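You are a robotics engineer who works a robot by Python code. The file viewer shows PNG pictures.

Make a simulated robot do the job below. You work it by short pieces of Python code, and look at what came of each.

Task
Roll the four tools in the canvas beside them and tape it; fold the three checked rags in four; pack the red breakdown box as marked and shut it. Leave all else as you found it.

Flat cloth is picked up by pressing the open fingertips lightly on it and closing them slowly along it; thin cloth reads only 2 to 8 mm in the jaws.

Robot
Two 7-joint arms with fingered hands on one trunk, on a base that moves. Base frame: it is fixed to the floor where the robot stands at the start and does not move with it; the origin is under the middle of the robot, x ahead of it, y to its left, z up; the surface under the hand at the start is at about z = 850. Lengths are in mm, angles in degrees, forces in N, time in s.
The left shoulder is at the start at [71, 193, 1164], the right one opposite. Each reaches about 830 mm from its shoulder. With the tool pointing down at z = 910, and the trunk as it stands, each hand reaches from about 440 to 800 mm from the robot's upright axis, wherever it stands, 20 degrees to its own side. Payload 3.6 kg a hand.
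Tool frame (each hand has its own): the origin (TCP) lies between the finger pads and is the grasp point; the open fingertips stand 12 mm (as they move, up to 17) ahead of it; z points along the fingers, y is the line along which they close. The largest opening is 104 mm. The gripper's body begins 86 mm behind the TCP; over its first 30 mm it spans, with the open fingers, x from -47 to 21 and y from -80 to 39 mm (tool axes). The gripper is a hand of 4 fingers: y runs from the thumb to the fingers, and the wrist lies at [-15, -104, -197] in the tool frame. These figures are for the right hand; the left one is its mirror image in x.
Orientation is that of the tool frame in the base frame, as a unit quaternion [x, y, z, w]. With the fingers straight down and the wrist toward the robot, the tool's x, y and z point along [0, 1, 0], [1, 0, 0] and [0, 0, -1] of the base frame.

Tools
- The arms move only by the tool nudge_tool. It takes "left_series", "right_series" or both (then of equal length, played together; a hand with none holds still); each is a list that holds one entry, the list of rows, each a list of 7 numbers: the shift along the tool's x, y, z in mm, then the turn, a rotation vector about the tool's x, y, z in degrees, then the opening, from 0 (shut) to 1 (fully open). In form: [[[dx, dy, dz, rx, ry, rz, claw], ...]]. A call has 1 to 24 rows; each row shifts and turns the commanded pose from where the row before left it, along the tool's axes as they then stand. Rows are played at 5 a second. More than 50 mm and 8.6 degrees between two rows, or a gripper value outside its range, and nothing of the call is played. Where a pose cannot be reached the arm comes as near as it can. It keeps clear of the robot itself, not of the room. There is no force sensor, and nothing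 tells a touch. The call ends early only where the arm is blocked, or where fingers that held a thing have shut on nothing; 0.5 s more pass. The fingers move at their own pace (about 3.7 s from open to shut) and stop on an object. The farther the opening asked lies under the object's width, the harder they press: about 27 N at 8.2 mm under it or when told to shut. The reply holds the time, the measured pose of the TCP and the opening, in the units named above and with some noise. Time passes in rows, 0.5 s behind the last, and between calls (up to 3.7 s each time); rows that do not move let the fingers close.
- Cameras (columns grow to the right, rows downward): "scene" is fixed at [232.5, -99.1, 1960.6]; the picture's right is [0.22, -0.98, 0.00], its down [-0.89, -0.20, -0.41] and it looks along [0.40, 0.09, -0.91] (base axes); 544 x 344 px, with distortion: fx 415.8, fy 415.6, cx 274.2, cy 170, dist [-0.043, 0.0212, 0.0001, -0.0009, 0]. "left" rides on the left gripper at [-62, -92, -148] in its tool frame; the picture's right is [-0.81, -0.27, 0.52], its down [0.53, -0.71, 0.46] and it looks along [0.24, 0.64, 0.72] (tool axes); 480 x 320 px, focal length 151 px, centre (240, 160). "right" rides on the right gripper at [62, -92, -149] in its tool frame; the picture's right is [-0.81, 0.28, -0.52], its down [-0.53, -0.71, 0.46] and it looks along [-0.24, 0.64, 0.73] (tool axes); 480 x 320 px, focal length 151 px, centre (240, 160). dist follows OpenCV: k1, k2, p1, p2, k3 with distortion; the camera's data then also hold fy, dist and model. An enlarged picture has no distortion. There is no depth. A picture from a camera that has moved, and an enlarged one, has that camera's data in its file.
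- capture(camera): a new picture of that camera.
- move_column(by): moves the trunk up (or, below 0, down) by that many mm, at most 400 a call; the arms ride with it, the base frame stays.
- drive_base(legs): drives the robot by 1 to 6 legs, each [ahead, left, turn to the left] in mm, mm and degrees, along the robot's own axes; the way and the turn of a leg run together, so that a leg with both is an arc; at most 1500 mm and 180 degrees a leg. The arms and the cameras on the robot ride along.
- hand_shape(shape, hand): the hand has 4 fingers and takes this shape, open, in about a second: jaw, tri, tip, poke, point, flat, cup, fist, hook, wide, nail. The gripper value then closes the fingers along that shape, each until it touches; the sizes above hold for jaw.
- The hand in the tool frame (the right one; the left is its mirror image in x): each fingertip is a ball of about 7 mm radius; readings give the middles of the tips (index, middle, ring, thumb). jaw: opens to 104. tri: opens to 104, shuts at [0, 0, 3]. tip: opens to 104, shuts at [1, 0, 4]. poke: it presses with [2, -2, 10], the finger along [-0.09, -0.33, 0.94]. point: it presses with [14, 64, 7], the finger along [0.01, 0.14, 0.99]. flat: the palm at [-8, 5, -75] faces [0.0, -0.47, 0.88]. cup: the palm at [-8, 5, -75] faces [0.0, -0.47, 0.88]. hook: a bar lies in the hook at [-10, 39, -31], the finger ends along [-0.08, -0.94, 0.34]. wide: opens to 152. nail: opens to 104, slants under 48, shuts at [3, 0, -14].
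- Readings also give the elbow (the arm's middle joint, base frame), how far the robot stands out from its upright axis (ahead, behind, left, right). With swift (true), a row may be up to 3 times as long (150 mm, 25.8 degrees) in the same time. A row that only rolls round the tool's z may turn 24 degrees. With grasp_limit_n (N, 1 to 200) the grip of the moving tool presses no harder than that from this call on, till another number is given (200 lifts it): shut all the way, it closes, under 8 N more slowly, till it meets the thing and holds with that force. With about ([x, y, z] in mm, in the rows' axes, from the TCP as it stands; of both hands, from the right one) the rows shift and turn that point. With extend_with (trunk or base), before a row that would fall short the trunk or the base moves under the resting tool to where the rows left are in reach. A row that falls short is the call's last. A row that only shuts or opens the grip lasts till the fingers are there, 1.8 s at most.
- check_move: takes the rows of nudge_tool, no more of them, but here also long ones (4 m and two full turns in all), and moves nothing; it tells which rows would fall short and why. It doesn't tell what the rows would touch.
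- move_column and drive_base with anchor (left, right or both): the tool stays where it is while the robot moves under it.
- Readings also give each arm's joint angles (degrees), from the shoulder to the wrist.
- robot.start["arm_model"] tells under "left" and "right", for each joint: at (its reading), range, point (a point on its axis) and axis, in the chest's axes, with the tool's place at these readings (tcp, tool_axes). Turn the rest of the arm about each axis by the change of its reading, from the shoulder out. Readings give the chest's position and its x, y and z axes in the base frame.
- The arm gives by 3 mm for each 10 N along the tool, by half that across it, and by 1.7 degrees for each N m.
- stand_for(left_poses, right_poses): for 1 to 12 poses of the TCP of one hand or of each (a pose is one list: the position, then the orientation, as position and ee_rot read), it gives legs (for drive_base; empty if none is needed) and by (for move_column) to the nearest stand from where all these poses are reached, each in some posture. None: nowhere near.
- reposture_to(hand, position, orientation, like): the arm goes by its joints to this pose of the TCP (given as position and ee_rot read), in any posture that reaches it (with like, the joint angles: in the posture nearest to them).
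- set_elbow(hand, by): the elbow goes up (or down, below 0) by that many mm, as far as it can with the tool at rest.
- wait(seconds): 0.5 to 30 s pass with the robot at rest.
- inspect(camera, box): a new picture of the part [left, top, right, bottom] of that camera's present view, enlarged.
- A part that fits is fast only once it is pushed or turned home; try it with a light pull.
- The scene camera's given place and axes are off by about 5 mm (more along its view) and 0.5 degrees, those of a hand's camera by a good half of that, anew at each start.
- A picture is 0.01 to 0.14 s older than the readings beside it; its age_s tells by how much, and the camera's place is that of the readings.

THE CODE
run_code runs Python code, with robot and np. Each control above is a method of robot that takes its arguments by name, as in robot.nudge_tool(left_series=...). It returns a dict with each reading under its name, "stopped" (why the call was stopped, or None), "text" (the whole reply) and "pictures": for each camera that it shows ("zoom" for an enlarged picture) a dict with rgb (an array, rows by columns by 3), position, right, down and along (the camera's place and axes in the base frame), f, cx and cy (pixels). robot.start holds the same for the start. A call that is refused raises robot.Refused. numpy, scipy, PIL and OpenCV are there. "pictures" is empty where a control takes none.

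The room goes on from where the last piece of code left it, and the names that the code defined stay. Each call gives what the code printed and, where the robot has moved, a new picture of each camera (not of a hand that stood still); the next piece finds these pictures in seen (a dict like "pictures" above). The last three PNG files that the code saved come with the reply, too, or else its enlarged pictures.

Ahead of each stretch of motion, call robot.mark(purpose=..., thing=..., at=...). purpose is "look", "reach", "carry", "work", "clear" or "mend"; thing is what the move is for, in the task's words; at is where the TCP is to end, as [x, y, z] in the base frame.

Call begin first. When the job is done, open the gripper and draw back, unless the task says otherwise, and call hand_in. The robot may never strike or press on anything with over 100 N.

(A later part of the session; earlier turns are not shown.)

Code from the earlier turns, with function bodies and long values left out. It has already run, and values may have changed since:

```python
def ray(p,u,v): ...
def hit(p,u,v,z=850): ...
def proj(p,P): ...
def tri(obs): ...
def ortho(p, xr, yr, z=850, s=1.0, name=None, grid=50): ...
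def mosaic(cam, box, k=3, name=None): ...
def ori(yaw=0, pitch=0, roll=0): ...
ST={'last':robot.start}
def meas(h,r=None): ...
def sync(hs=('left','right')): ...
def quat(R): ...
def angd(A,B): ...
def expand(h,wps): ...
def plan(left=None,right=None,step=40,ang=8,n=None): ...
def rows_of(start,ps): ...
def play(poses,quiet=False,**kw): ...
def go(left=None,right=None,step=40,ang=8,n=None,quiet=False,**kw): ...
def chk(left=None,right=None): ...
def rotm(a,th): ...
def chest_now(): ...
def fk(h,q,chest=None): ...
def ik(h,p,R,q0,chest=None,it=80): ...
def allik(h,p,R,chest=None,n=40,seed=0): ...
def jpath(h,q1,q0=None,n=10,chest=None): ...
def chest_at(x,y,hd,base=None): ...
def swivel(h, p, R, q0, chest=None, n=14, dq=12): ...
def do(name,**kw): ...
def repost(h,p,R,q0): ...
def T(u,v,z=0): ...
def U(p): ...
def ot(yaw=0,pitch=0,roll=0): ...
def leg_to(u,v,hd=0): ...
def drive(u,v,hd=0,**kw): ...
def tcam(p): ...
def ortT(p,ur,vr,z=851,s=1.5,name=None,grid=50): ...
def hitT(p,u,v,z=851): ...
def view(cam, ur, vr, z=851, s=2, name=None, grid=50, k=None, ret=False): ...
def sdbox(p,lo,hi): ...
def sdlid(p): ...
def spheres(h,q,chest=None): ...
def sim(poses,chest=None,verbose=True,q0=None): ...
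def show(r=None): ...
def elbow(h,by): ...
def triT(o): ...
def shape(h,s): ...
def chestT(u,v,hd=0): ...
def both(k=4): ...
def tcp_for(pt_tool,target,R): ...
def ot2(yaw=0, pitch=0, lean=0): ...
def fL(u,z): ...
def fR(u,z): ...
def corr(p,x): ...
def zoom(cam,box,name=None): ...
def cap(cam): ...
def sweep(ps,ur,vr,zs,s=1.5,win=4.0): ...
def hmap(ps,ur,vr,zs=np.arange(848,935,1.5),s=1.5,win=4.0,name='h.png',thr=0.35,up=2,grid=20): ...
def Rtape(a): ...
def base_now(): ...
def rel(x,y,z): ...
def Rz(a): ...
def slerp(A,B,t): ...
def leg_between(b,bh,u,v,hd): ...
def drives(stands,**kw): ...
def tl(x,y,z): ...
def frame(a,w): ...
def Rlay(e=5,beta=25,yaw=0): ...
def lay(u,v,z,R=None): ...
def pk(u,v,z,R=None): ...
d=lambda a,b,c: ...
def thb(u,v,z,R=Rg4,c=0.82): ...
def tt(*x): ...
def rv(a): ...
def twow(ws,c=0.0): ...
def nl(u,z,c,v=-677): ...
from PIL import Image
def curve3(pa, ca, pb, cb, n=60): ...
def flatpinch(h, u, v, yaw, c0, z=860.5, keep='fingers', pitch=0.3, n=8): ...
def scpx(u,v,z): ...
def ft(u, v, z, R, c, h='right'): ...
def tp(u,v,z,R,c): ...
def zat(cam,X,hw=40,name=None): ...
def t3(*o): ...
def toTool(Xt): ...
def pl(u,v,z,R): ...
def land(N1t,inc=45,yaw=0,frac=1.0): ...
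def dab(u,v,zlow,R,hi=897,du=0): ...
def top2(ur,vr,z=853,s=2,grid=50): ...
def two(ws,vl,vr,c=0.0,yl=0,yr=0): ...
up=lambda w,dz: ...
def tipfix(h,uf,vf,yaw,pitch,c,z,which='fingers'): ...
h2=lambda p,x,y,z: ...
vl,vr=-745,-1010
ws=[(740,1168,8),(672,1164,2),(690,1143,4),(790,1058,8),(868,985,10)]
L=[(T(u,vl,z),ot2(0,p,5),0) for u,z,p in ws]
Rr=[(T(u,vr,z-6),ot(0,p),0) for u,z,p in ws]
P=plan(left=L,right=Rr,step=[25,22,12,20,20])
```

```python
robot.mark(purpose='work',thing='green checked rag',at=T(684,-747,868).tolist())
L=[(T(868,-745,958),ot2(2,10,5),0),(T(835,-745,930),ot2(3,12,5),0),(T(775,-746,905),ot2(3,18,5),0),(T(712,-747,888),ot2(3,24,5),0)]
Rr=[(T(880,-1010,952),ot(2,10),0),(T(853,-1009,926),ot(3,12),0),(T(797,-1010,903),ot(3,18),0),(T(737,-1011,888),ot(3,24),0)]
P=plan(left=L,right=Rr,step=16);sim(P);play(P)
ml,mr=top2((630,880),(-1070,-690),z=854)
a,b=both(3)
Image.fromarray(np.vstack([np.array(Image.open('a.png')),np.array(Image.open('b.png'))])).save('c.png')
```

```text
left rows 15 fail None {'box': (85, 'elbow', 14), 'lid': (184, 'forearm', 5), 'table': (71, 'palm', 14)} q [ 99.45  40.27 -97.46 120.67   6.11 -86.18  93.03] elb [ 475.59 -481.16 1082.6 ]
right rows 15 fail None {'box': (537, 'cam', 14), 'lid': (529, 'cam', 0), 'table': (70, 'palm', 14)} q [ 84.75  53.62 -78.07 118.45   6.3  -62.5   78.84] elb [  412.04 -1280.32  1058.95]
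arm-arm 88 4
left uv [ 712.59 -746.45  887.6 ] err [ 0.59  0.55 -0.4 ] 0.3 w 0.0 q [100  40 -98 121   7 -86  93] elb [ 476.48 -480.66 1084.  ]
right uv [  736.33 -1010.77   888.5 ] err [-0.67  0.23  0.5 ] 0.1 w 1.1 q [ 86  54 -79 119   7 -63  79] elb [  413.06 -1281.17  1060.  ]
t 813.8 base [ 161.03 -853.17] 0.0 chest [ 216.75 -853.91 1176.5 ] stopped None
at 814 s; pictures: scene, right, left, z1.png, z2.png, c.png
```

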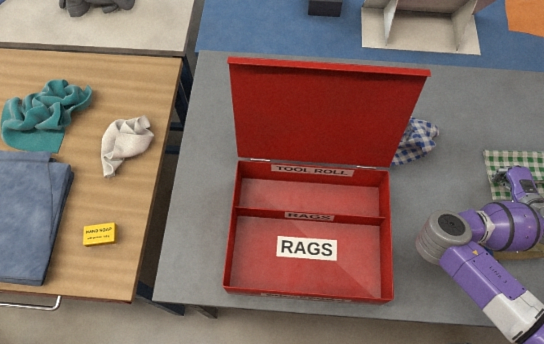

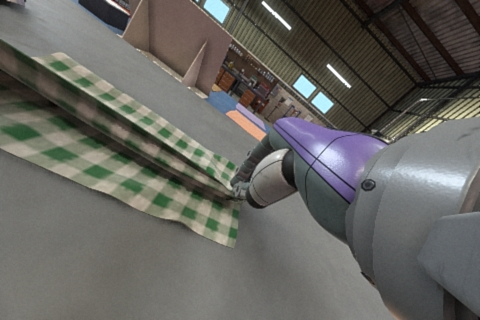

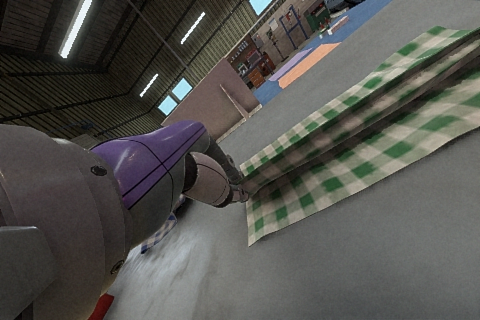

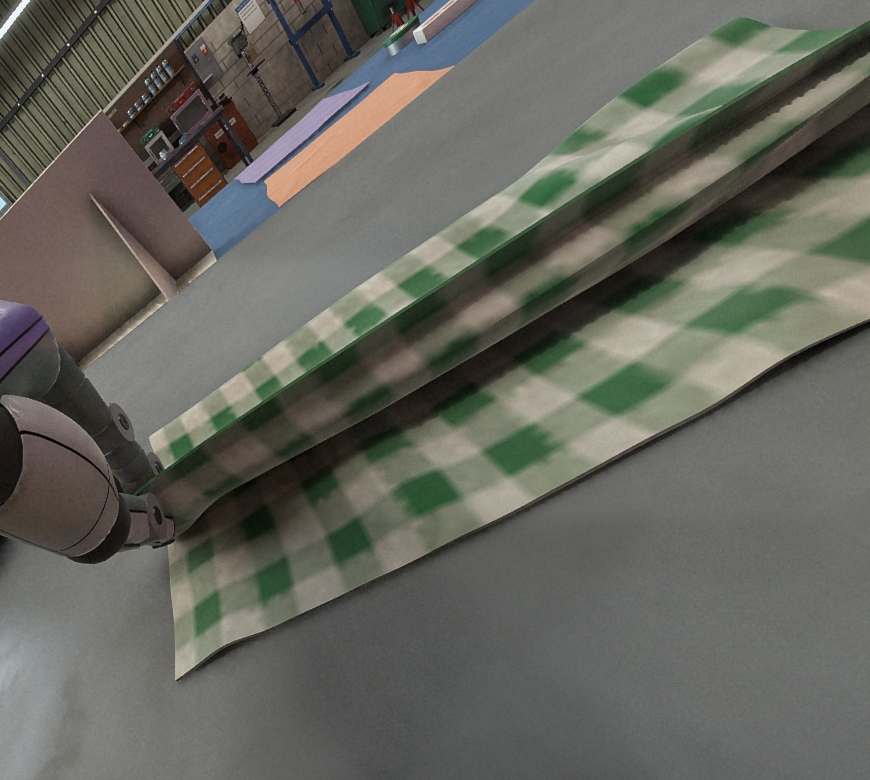

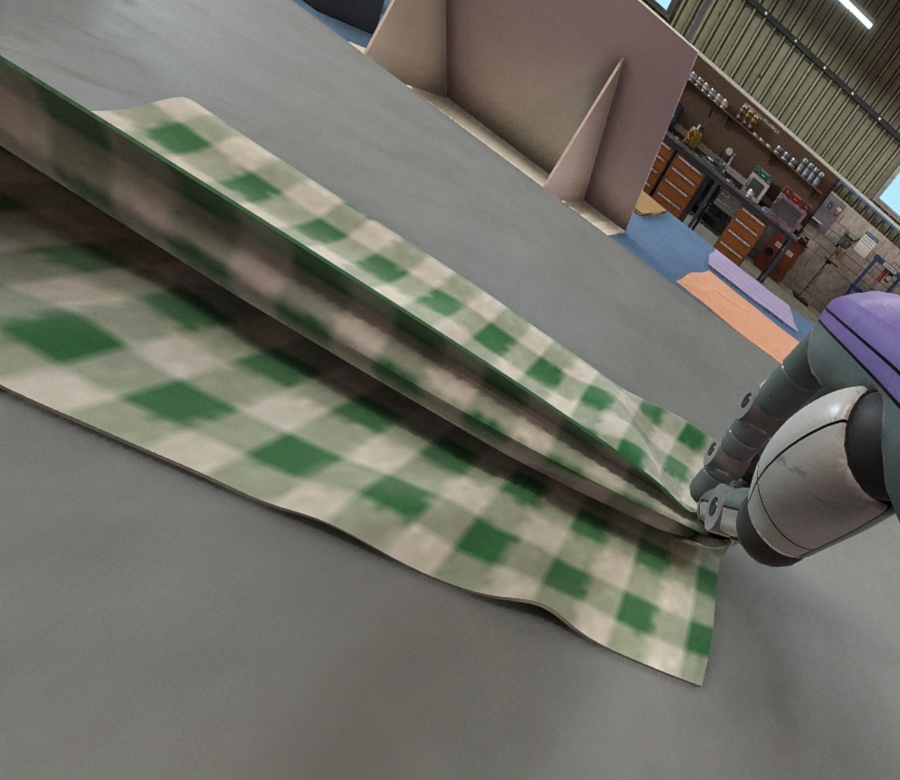

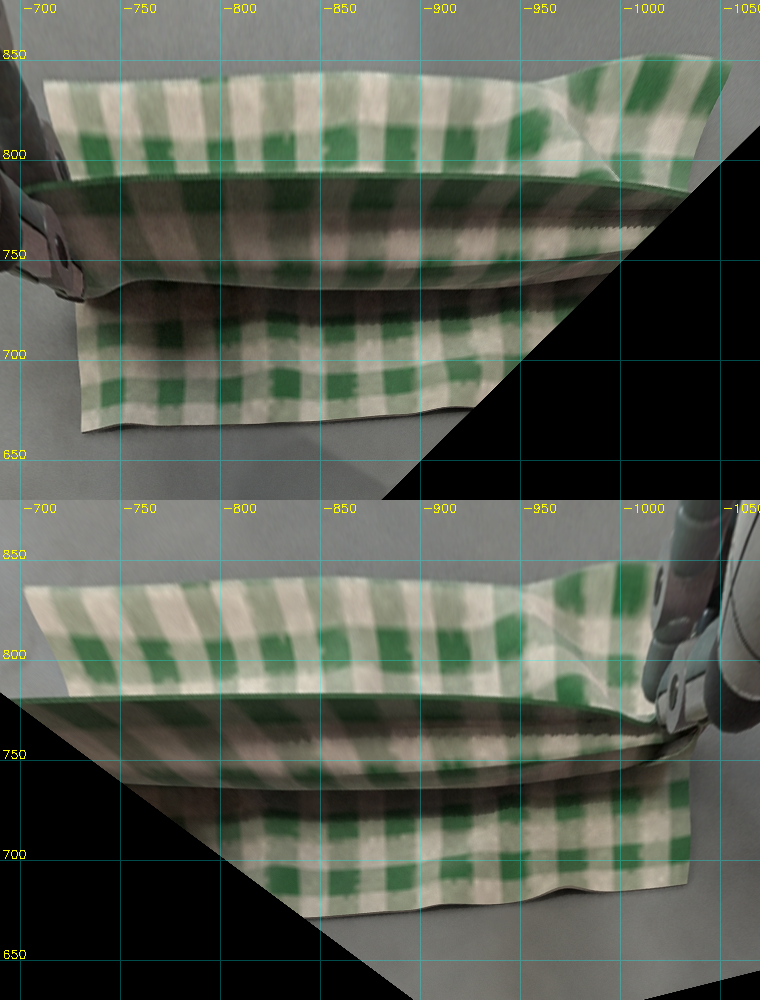

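```python
L=[(T(790,-747,935),ot2(3,16,5),0),(T(835,-747,945),ot2(3,12,5),0),(T(815,-748,920),ot2(3,14,5),0),(T(760,-749,897),ot2(3,20,5),0),(T(712,-750,880),ot2(3,24,5),0),(T(692,-750,869),ot2(3,24,5),0)]
Rr=[(T(825,-1010,935),ot(3,16),0),(T(885,-1008,930),ot(3,12),0),(T(868,-1008,912),ot(3,14),0),(T(812,-1009,892),ot(3,20),0),(T(765,-1010,877),ot(3,24),0),(T(748,-1010,869),ot(3,24),0)]
P=plan(left=L,right=Rr,step=[28,22,16,16,16,12]);sim(P);play(P)
ml,mr=top2((630,880),(-1070,-690),z=854)
a,b=both(3)
Image.fromarray(np.vstack([np.array(Image.open('a.png')),np.array(Image.open('b.png'))])).save('c.png')
```

```text
left rows 20 fail None {'box': (77, 'elbow', 19), 'lid': (185, 'forearm', 9), 'table': (53, 'palm', 19)} q [ 97.58  39.97 -99.99 122.7    2.76 -88.51  95.73] elb [ 472.99 -482.49 1071.51]
right rows 20 fail None {'box': (535, 'cam', 12), 'lid': (531, 'cam', 10), 'table': (52, 'palm', 19)} q [ 83.75  51.75 -78.66 114.34   4.39 -60.02  79.56] elb [  416.16 -1273.47  1049.69]
arm-arm 89 0
left uv [ 692.61 -749.5   869.4 ] err [0.61 0.5  0.4 ] 0.2 w 0.0 q [ 97  40 -99 122   2 -88  95] elb [ 471.24 -481.89 1070.  ]
right uv [  746.83 -1008.92   869.7 ] err [-1.17  1.08  0.7 ] 0.3 w 1.1 q [ 83  52 -79 114   4 -60  80] elb [  415.25 -1273.41  1050.  ]
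t 818.3 base [ 161.12 -853.29] 0.0 chest [ 216.44 -853.97 1177.4 ] stopped None
at 818 s; pictures: scene, right, left, z1.png, z2.png, c.png
```

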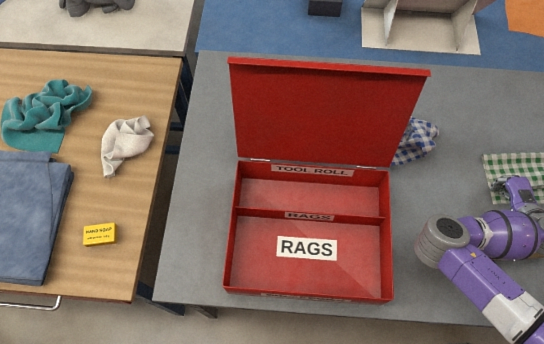

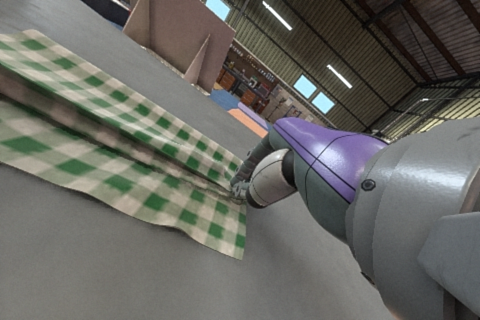

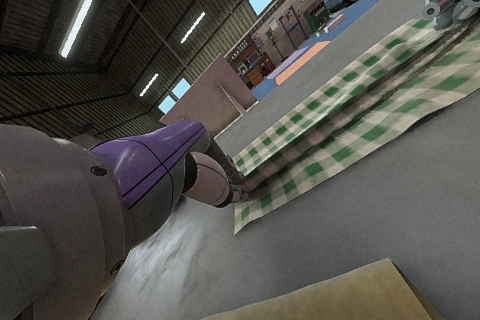

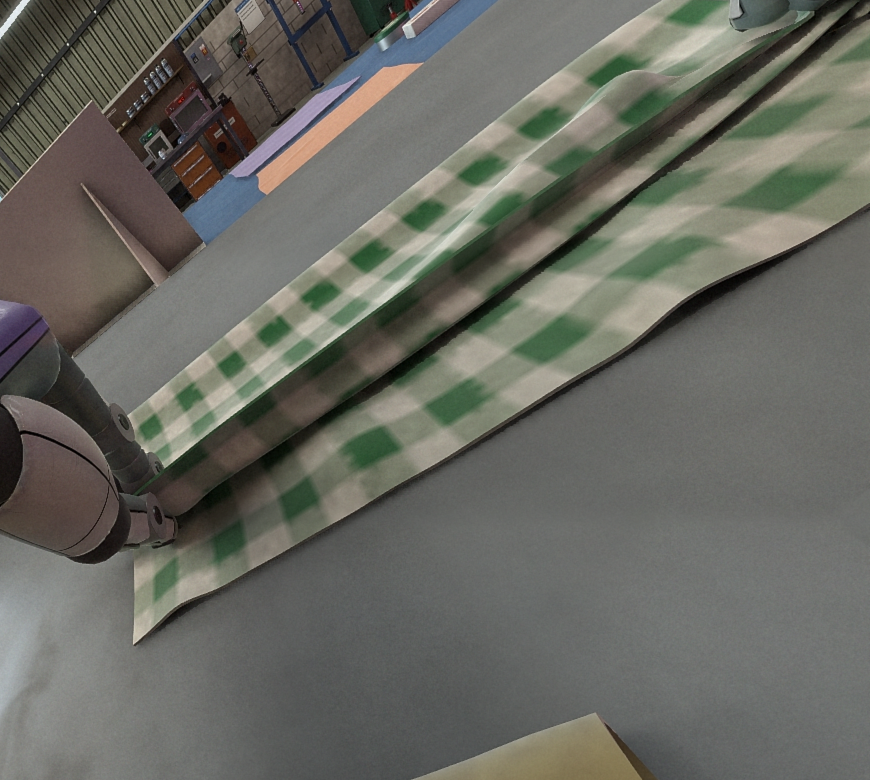

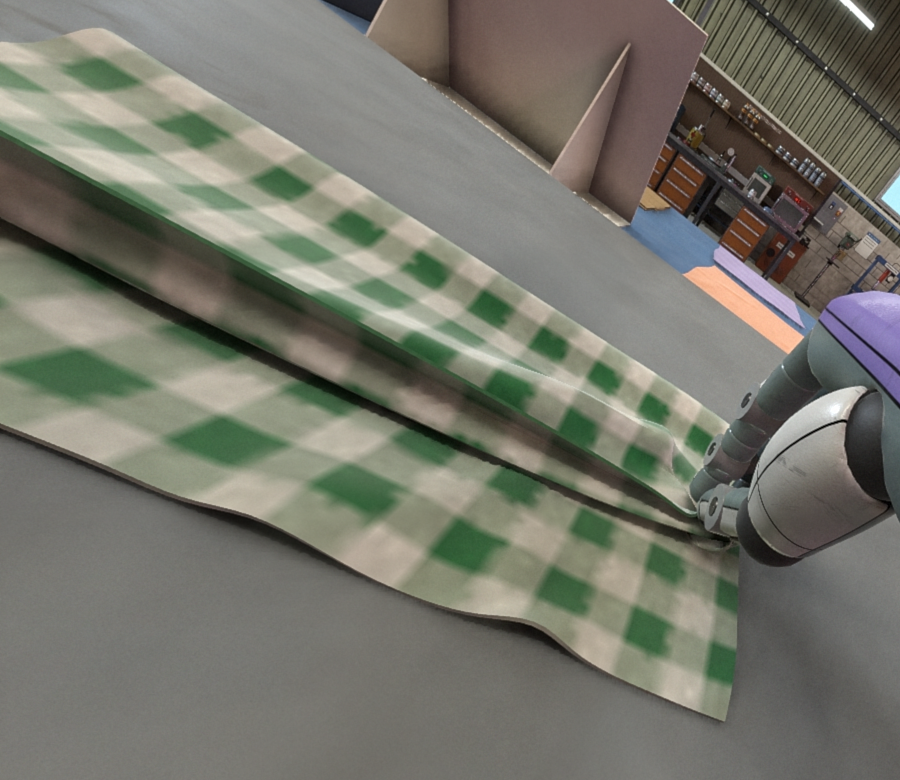

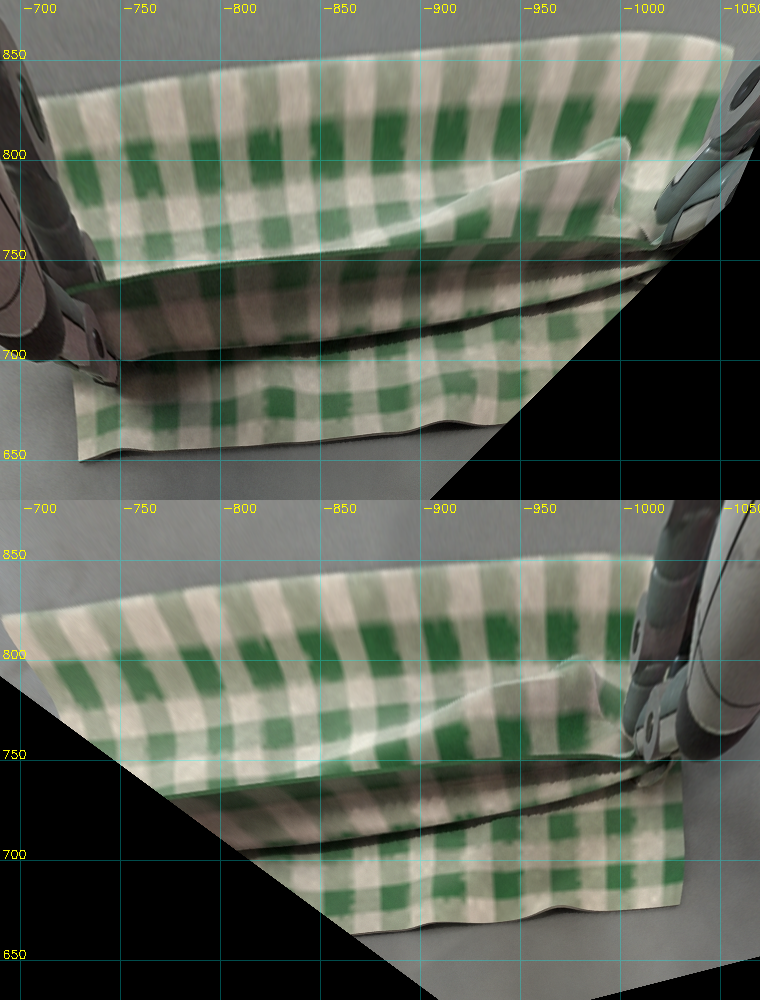

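```python
robot.mark(purpose='clear',thing='green checked rag',at=T(670,-745,930).tolist())
Rl=ot2(3,24,5);Rr_=ot(3,24)
L=[(T(676,-750,878),Rl,0.3),(T(676,-750,878),Rl,0.3),(T(660,-748,905),ot2(3,15,0),0.35),(T(690,-745,945),ot(0,0),0.35)]
Rr=[(T(730,-1010,879),Rr_,0.34),(T(730,-1010,879),Rr_,0.34),(T(705,-1012,905),ot(3,15),0.35),(T(710,-1020,945),ot(0,0),0.35)]
P=plan(left=L,right=Rr,step=20,n=[4,2,2,3]);sim(P);play(P)
ml,mr=top2((630,860),(-1070,-690),z=855)
z2=zat('right',T(725,-1005,860),50,'z2.png');z1=zat('left',T(680,-750,860),50,'z1.png')
Image.fromarray(np.vstack([np.array(Image.open('a.png')),np.array(Image.open('b.png'))])).save('c.png')
```

```text
left rows 11 fail None {'box': (74, 'elbow', 3), 'lid': (195, 'forearm', 10), 'table': (55, 'palm', 0)} q [110.28  44.54 -85.65 118.07  48.86 -81.25  75.45] elb [ 474.21 -462.86 1136.99]
right rows 11 fail None {'box': (536, 'cam', 5), 'lid': (541, 'cam', 0), 'table': (54, 'palm', 0)} q [100.8   51.51 -73.48 114.98  48.86 -79.18  62.62] elb [  443.58 -1272.97  1111.51]
arm-arm 91 3
left uv [ 690.99 -744.19  944.8 ] err [ 0.99  0.81 -0.2 ] 0.2 w 37.6 q [111  45 -86 118  49 -81  75] elb [ 474.23 -462.11 1138.  ]
right uv [  709.96 -1019.32   945.2 ] err [-0.04  0.68  0.2 ] 0.2 w 34.2 q [101  51 -73 115  49 -80  63] elb [  444.82 -1271.82  1110.  ]
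t 821.0 base [ 161.12 -853.29] 0.0 chest [ 216.86 -853.83 1176.8 ] stopped None
at 821 s; pictures: scene, right, left, z2.png, z1.png, c.png
```

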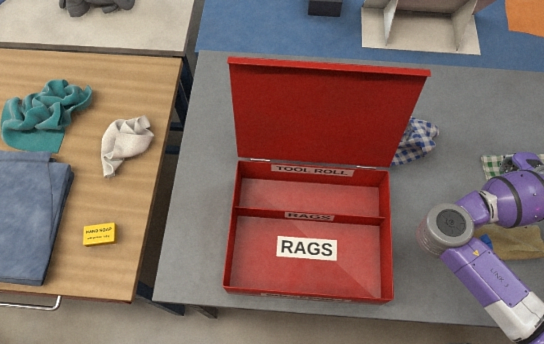

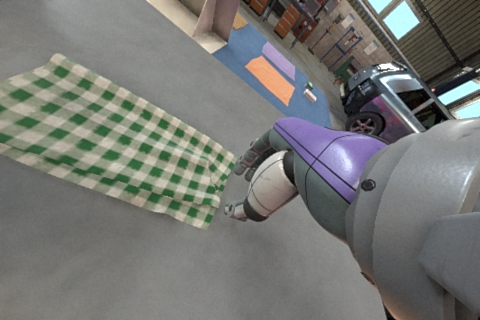

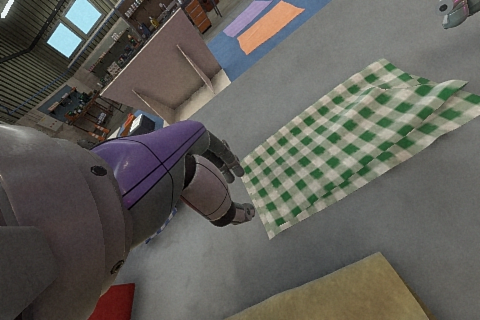

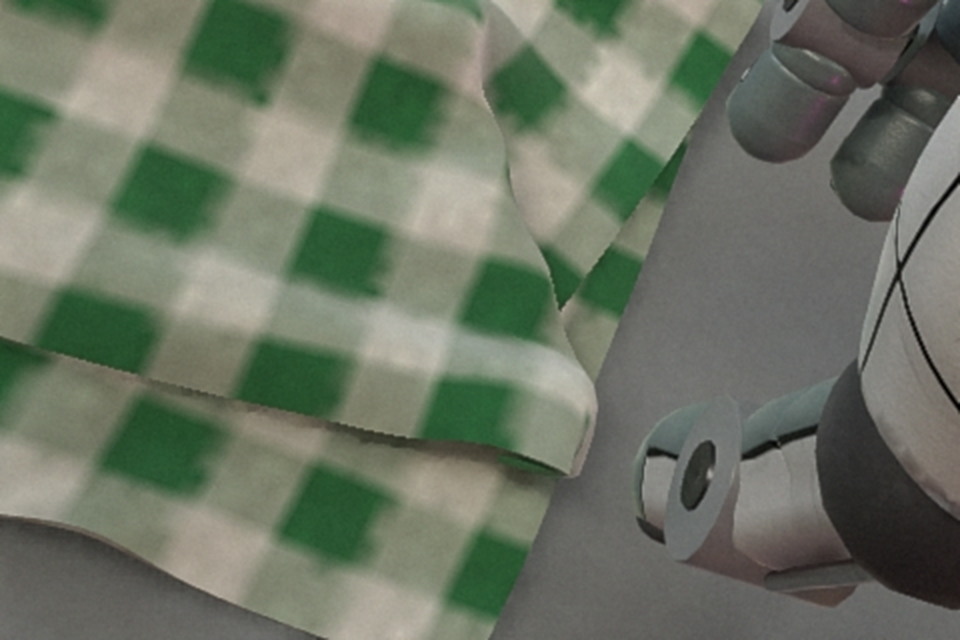

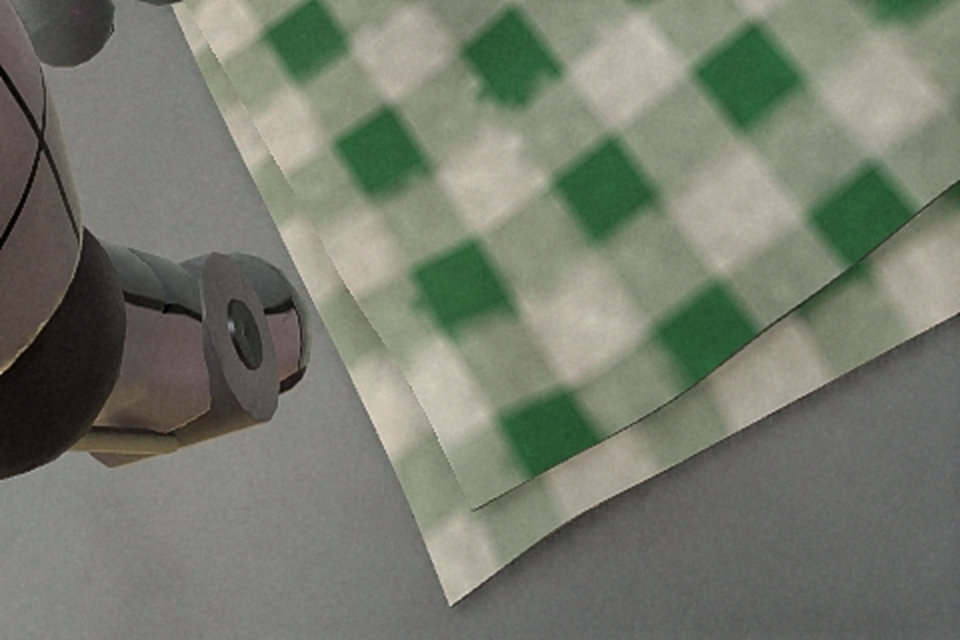

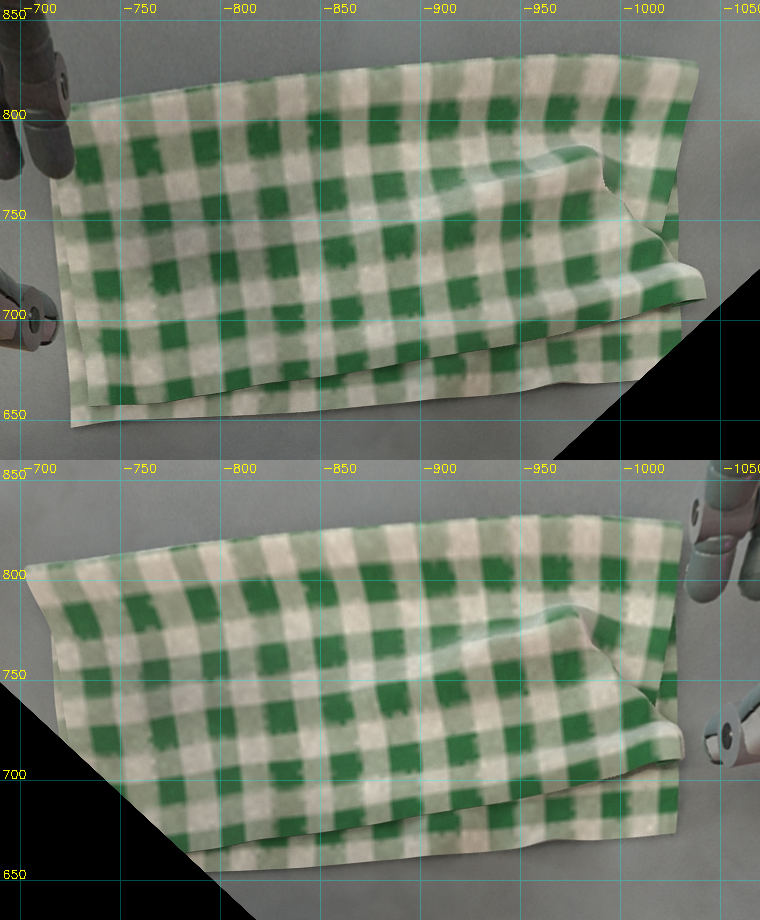

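```python
hm=hmap([ml,mr],(660,840),(-1050,-900),np.arange(850,895,0.5),s=3,win=2.5,name='c.png',grid=10)
zl=zat('left',T(730,-1010,862),30,'z1.png');zr=zat('right',T(730,-1010,862),30,'z2.png')
```

```text
at 821 s; pictures: c.png, z1.png, z2.png
```

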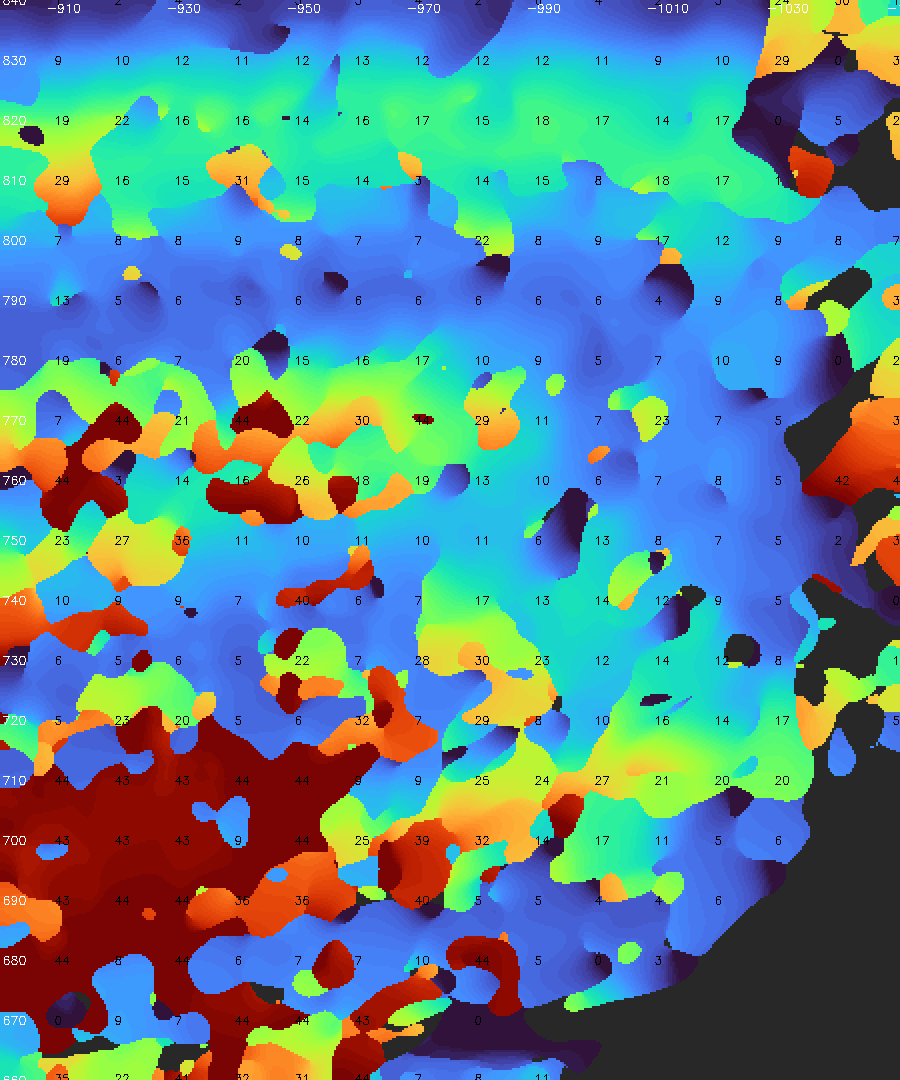

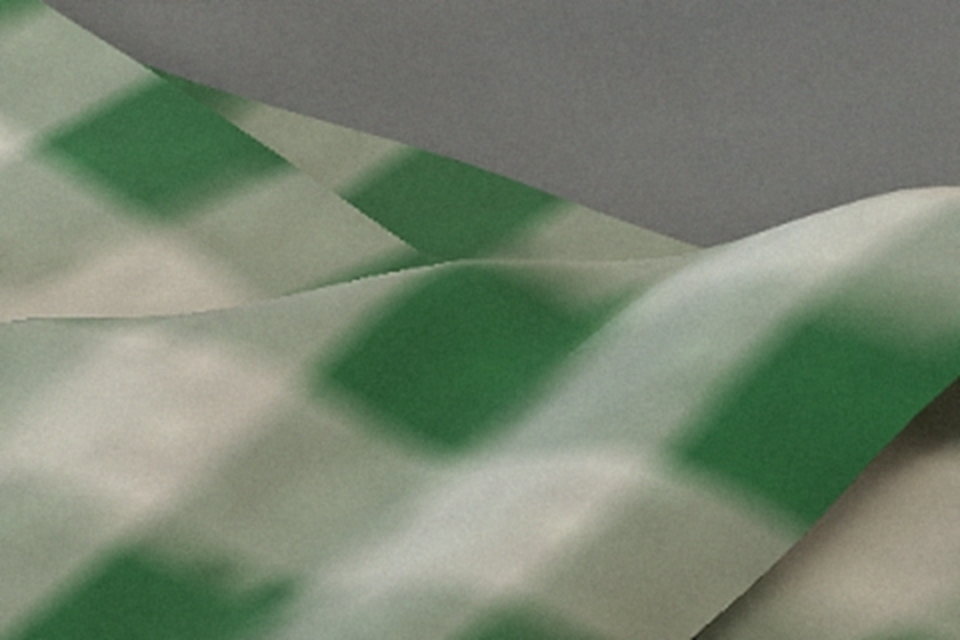

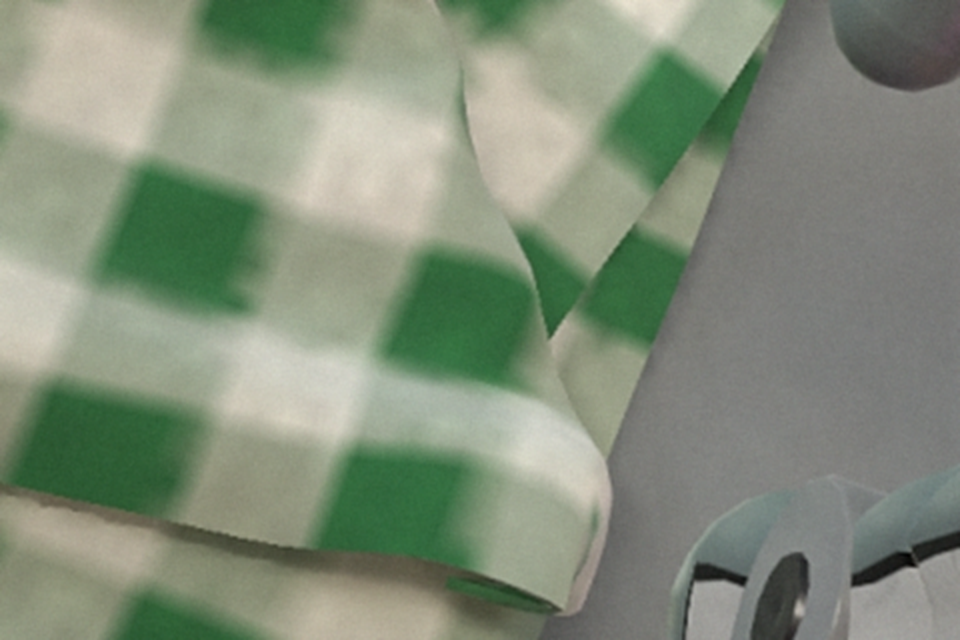

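```python
robot.mark(purpose='work',thing='green checked rag',at=T(718,-1000,866).tolist())
def th(u,v,z,R,c):
    # pose that puts the thumb tip's centre at (u,v,z)
    return (T(u,v,z)-R@np.array([0,-(7.5+52*c),2.7]),R,c)
R=ot(8,26)
P=plan(right=[th(680,-1002,880,R,0.3),th(686,-1001,862.5,R,0.3),th(711,-998,862,R,0.3),th(712,-998,863,R,0.0),th(712,-998,863,R,0.0)],step=[25,10,8,8,8],n=[1,1,1,5,2]);sim(P);play(P,grasp_limit_n=18)
zl=zat('left',T(720,-1000,865),35,'z1.png');zr=zat('right',T(720,-995,865),45,'z2.png')
```

```text
right rows 17 fail None {'box': (534, 'cam', 9), 'lid': (544, 'cam', 9), 'table': (51, 'palm', 16)} q [ 80.76  54.95 -79.45 120.5   -0.92 -57.94  80.7 ] elb [  399.44 -1285.06  1048.4 ]
arm-arm 113 0
left uv [ 690.82 -743.97  944.7 ] err [ 0.82  1.03 -0.3 ] 0.1 w 37.6 q [111  45 -86 118  49 -81  75] elb [ 474.23 -462.11 1138.  ]
right uv [ 716.75 -996.48  869.1 ] err [-0.75  0.74  0.39] 0.3 w 0.0 q [ 80  55 -78 121  -1 -58  80] elb [  398.47 -1284.02  1046.  ]
t 824.9 base [ 161.13 -853.19] 0.0 chest [ 216.65 -853.9  1177.2 ] stopped None
at 827 s; pictures: scene, right, z1.png, z2.png
```

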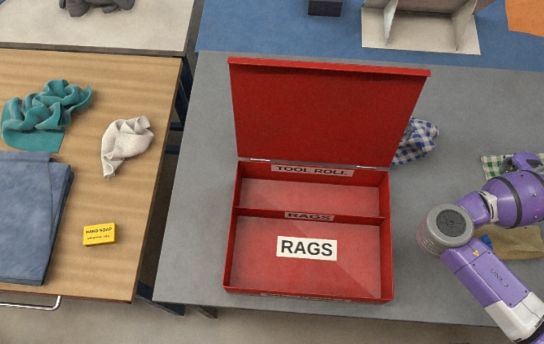

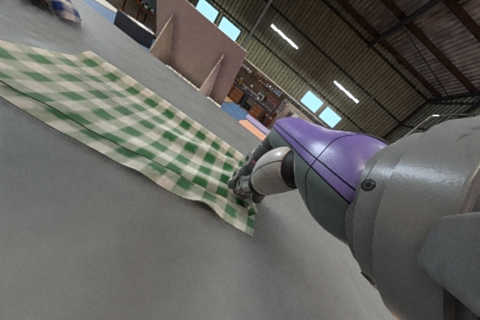

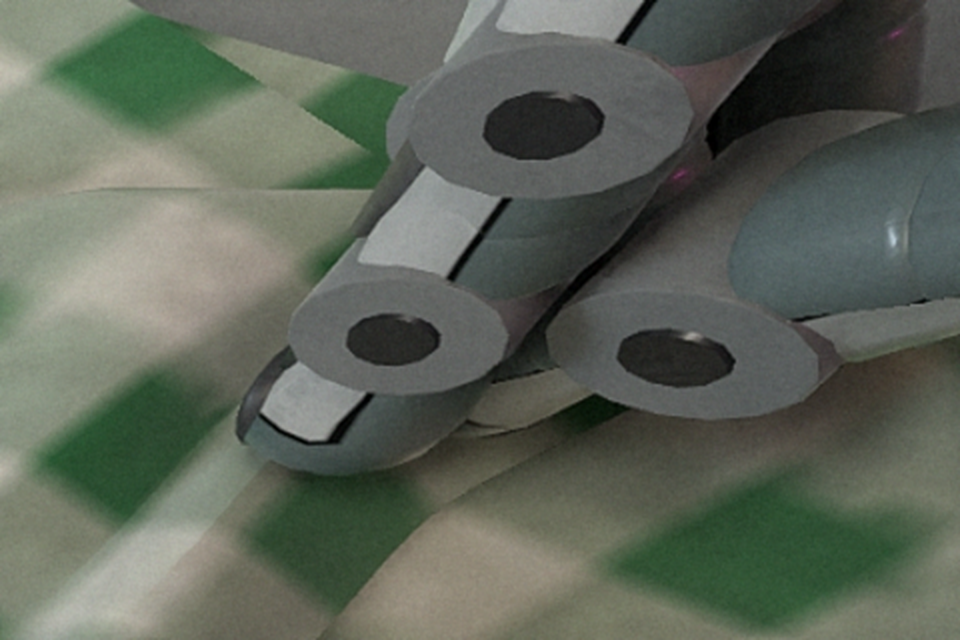

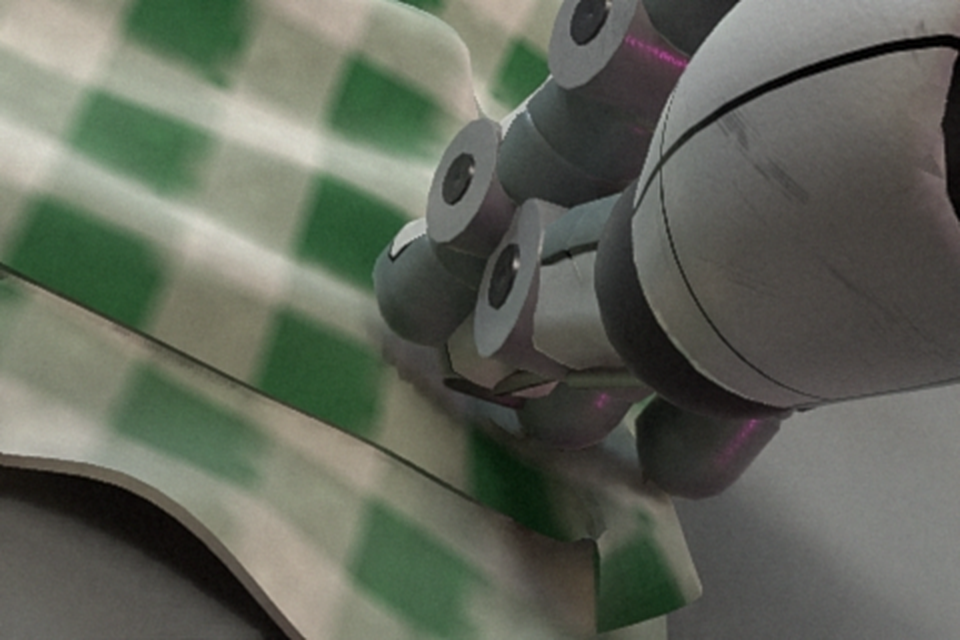

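```python
P=plan(right=[(T(712,-998,890),ot(8,20),0.1),(T(690,-1030,925),ot(10,5),0.3)],step=20,n=[1,3]);play(P)
ml,mr=top2((640,850),(-1070,-880),z=856,s=3,grid=20)
zl=zat('left',T(715,-1005,862),40,'z1.png');zr=zat('right',T(715,-1005,862),45,'z2.png')
Image.fromarray(np.hstack([np.array(Image.open('a.png')),np.array(Image.open('b.png'))])).save('c.png')
```

```text
left uv [ 690.92 -743.98  944.5 ] err [ 0.92  1.02 -0.5 ] 0.1 w 37.6 q [111  45 -86 118  49 -81  75] elb [ 474.23 -462.11 1138.  ]
right uv [  689.48 -1029.68   924.6 ] err [-0.52  0.32 -0.4 ] 0.2 w 29.6 q [ 98  60 -77 122  45 -66  58] elb [  406.81 -1302.48  1111.  ]
t 830.1 base [ 161.13 -853.19] 0.0 chest [ 216.86 -853.83 1176.7 ] stopped None
at 830 s; pictures: scene, right, z1.png, z2.png, c.png
```

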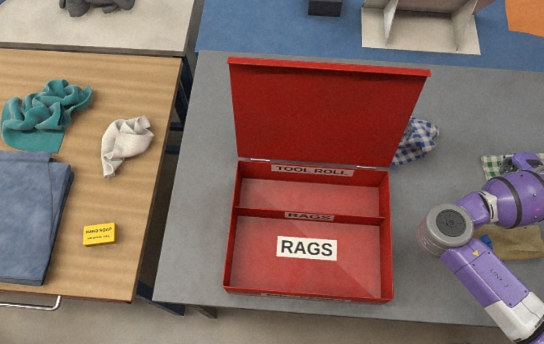

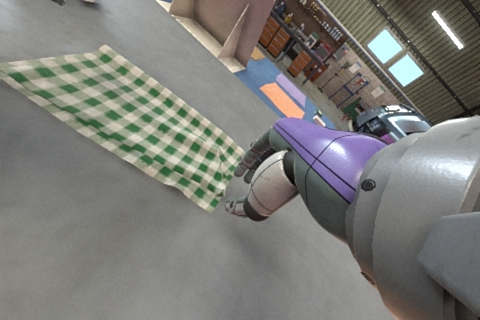

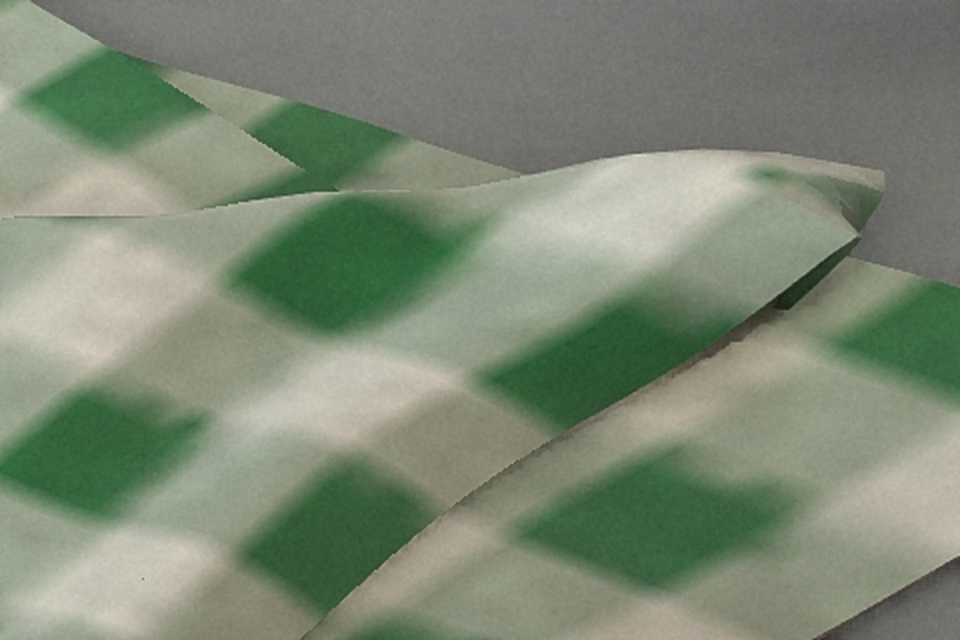

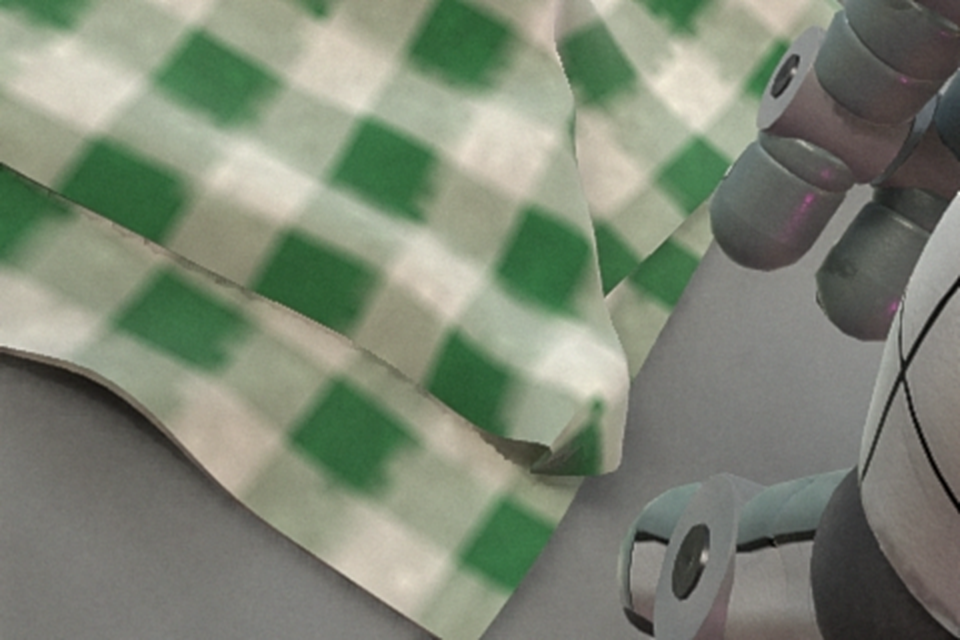

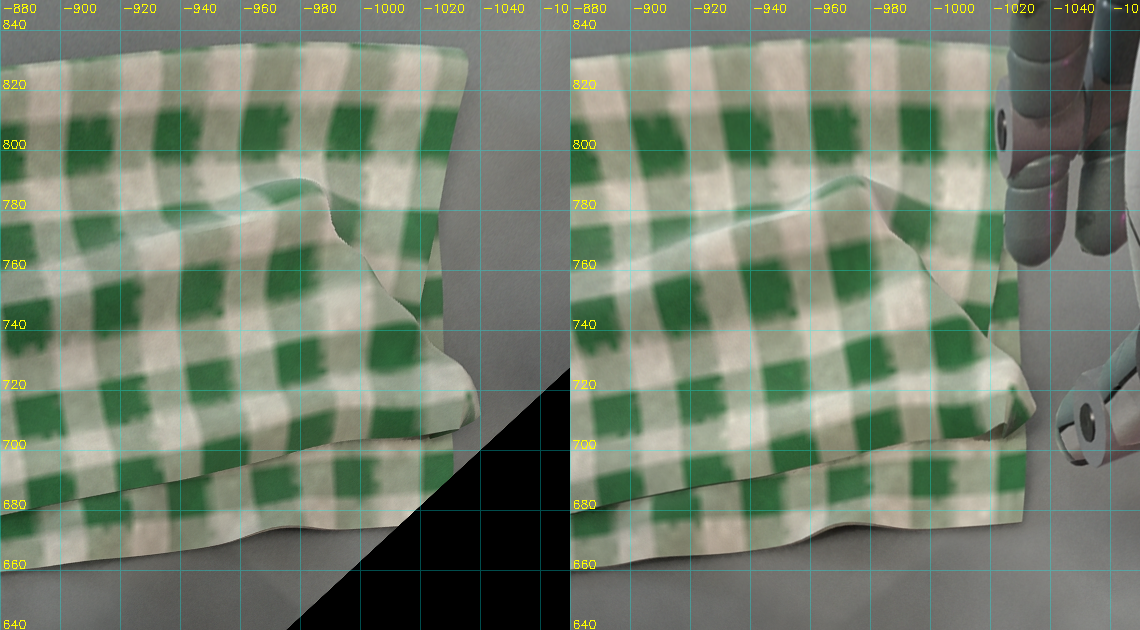

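```python
robot.mark(purpose='work',thing='green checked rag',at=T(742,-1000,859).tolist())
f0=lambda c,z,p=-0.5:tipfix('right',798,-1000,0,p,c,z)
P=plan(right=[f0(0.70,885),f0(0.70,859.5),f0(0.70,859.5),f0(0.85,859.3)],step=[25,9,9,9],n=[5,1,1,4]);sim(P);play(P)
print(ST['last']['right_fingertips'])
ml=view('left',(640,850),(-1070,-880),z=855,s=3,name='a.png',grid=20)
zr=zat('right',T(740,-985,856),70,'z2.png')
```

```text
right rows 13 fail None {'box': (519, 'cam', 7), 'lid': (517, 'cam', 8), 'table': (41, 'palm', 7)} q [ 95.53  43.71 -79.77 101.72  40.71 -69.16  63.69] elb [  463.6  -1240.86  1077.41]
arm-arm 118 3
left uv [ 690.32 -743.89  944.8 ] err [ 0.32  1.11 -0.2 ] 0.1 w 37.6 q [111  45 -86 118  49 -81  75] elb [ 474.23 -462.11 1138.  ]
right uv [ 746.82 -998.3   863.2 ] err [0.52 1.7  3.9 ] 0.9 w 92.8 q [ 96  44 -80 102  40 -69  64] elb [  463.6  -1241.28  1078.  ]
t 833.2 base [ 161.13 -853.19] 0.0 chest [ 216.17 -853.72 1176.3 ] stopped None
[[6.3, 51.1, 4.1], [-11.8, 53.8, 4.4], [-27.7, 50.7, 0.2], [0.1, -54.7, 2.7]]
at 834 s; pictures: scene, right, a.png, z2.png
```

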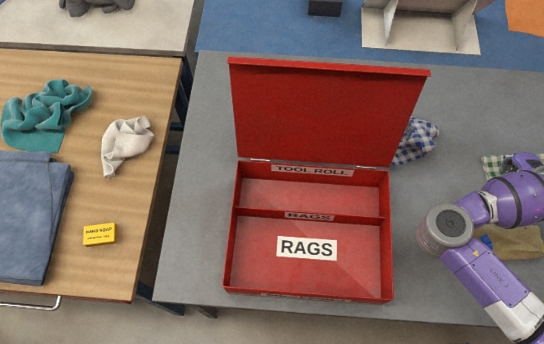

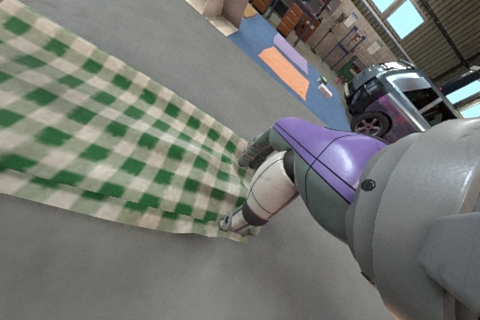

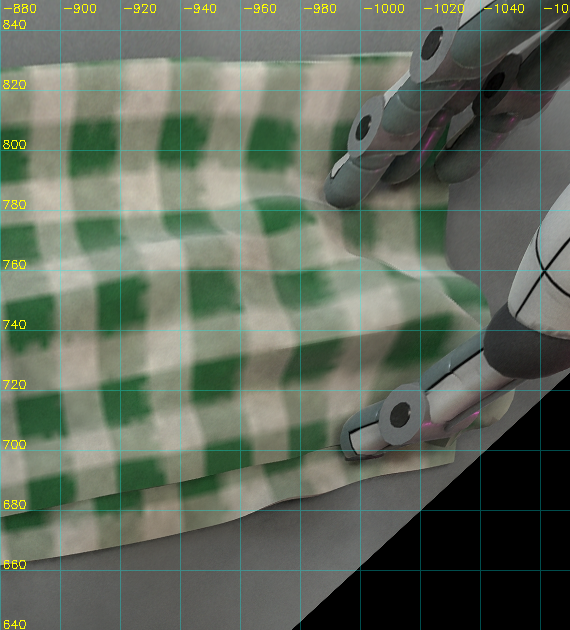

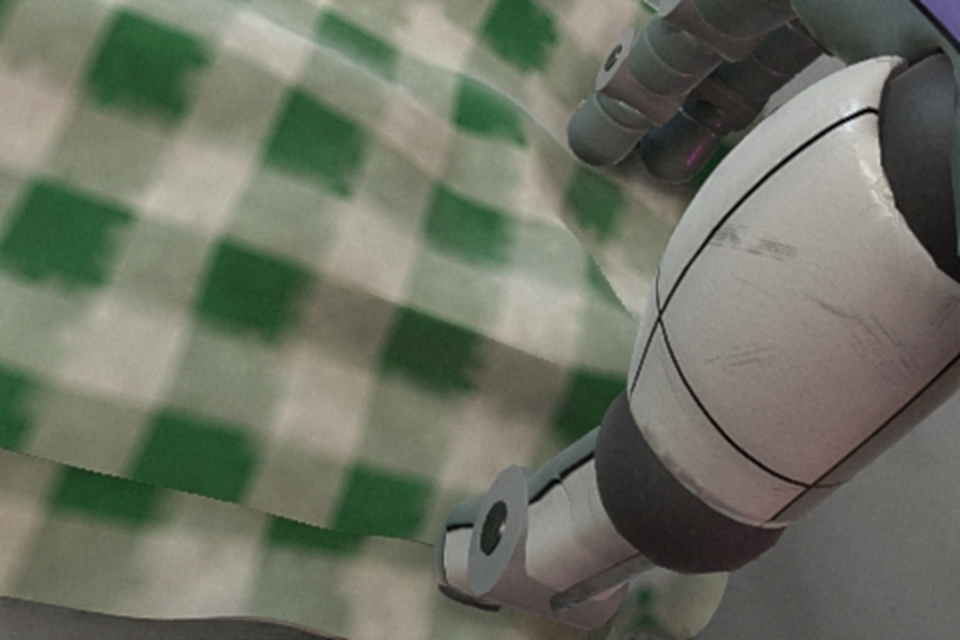

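```python
zl=zat('left',T(715,-1000,858),45,'z1.png');zr=zat('right',T(695,-985,856),60,'z2.png')
```

```text
at 834 s; pictures: z1.png, z2.png
```

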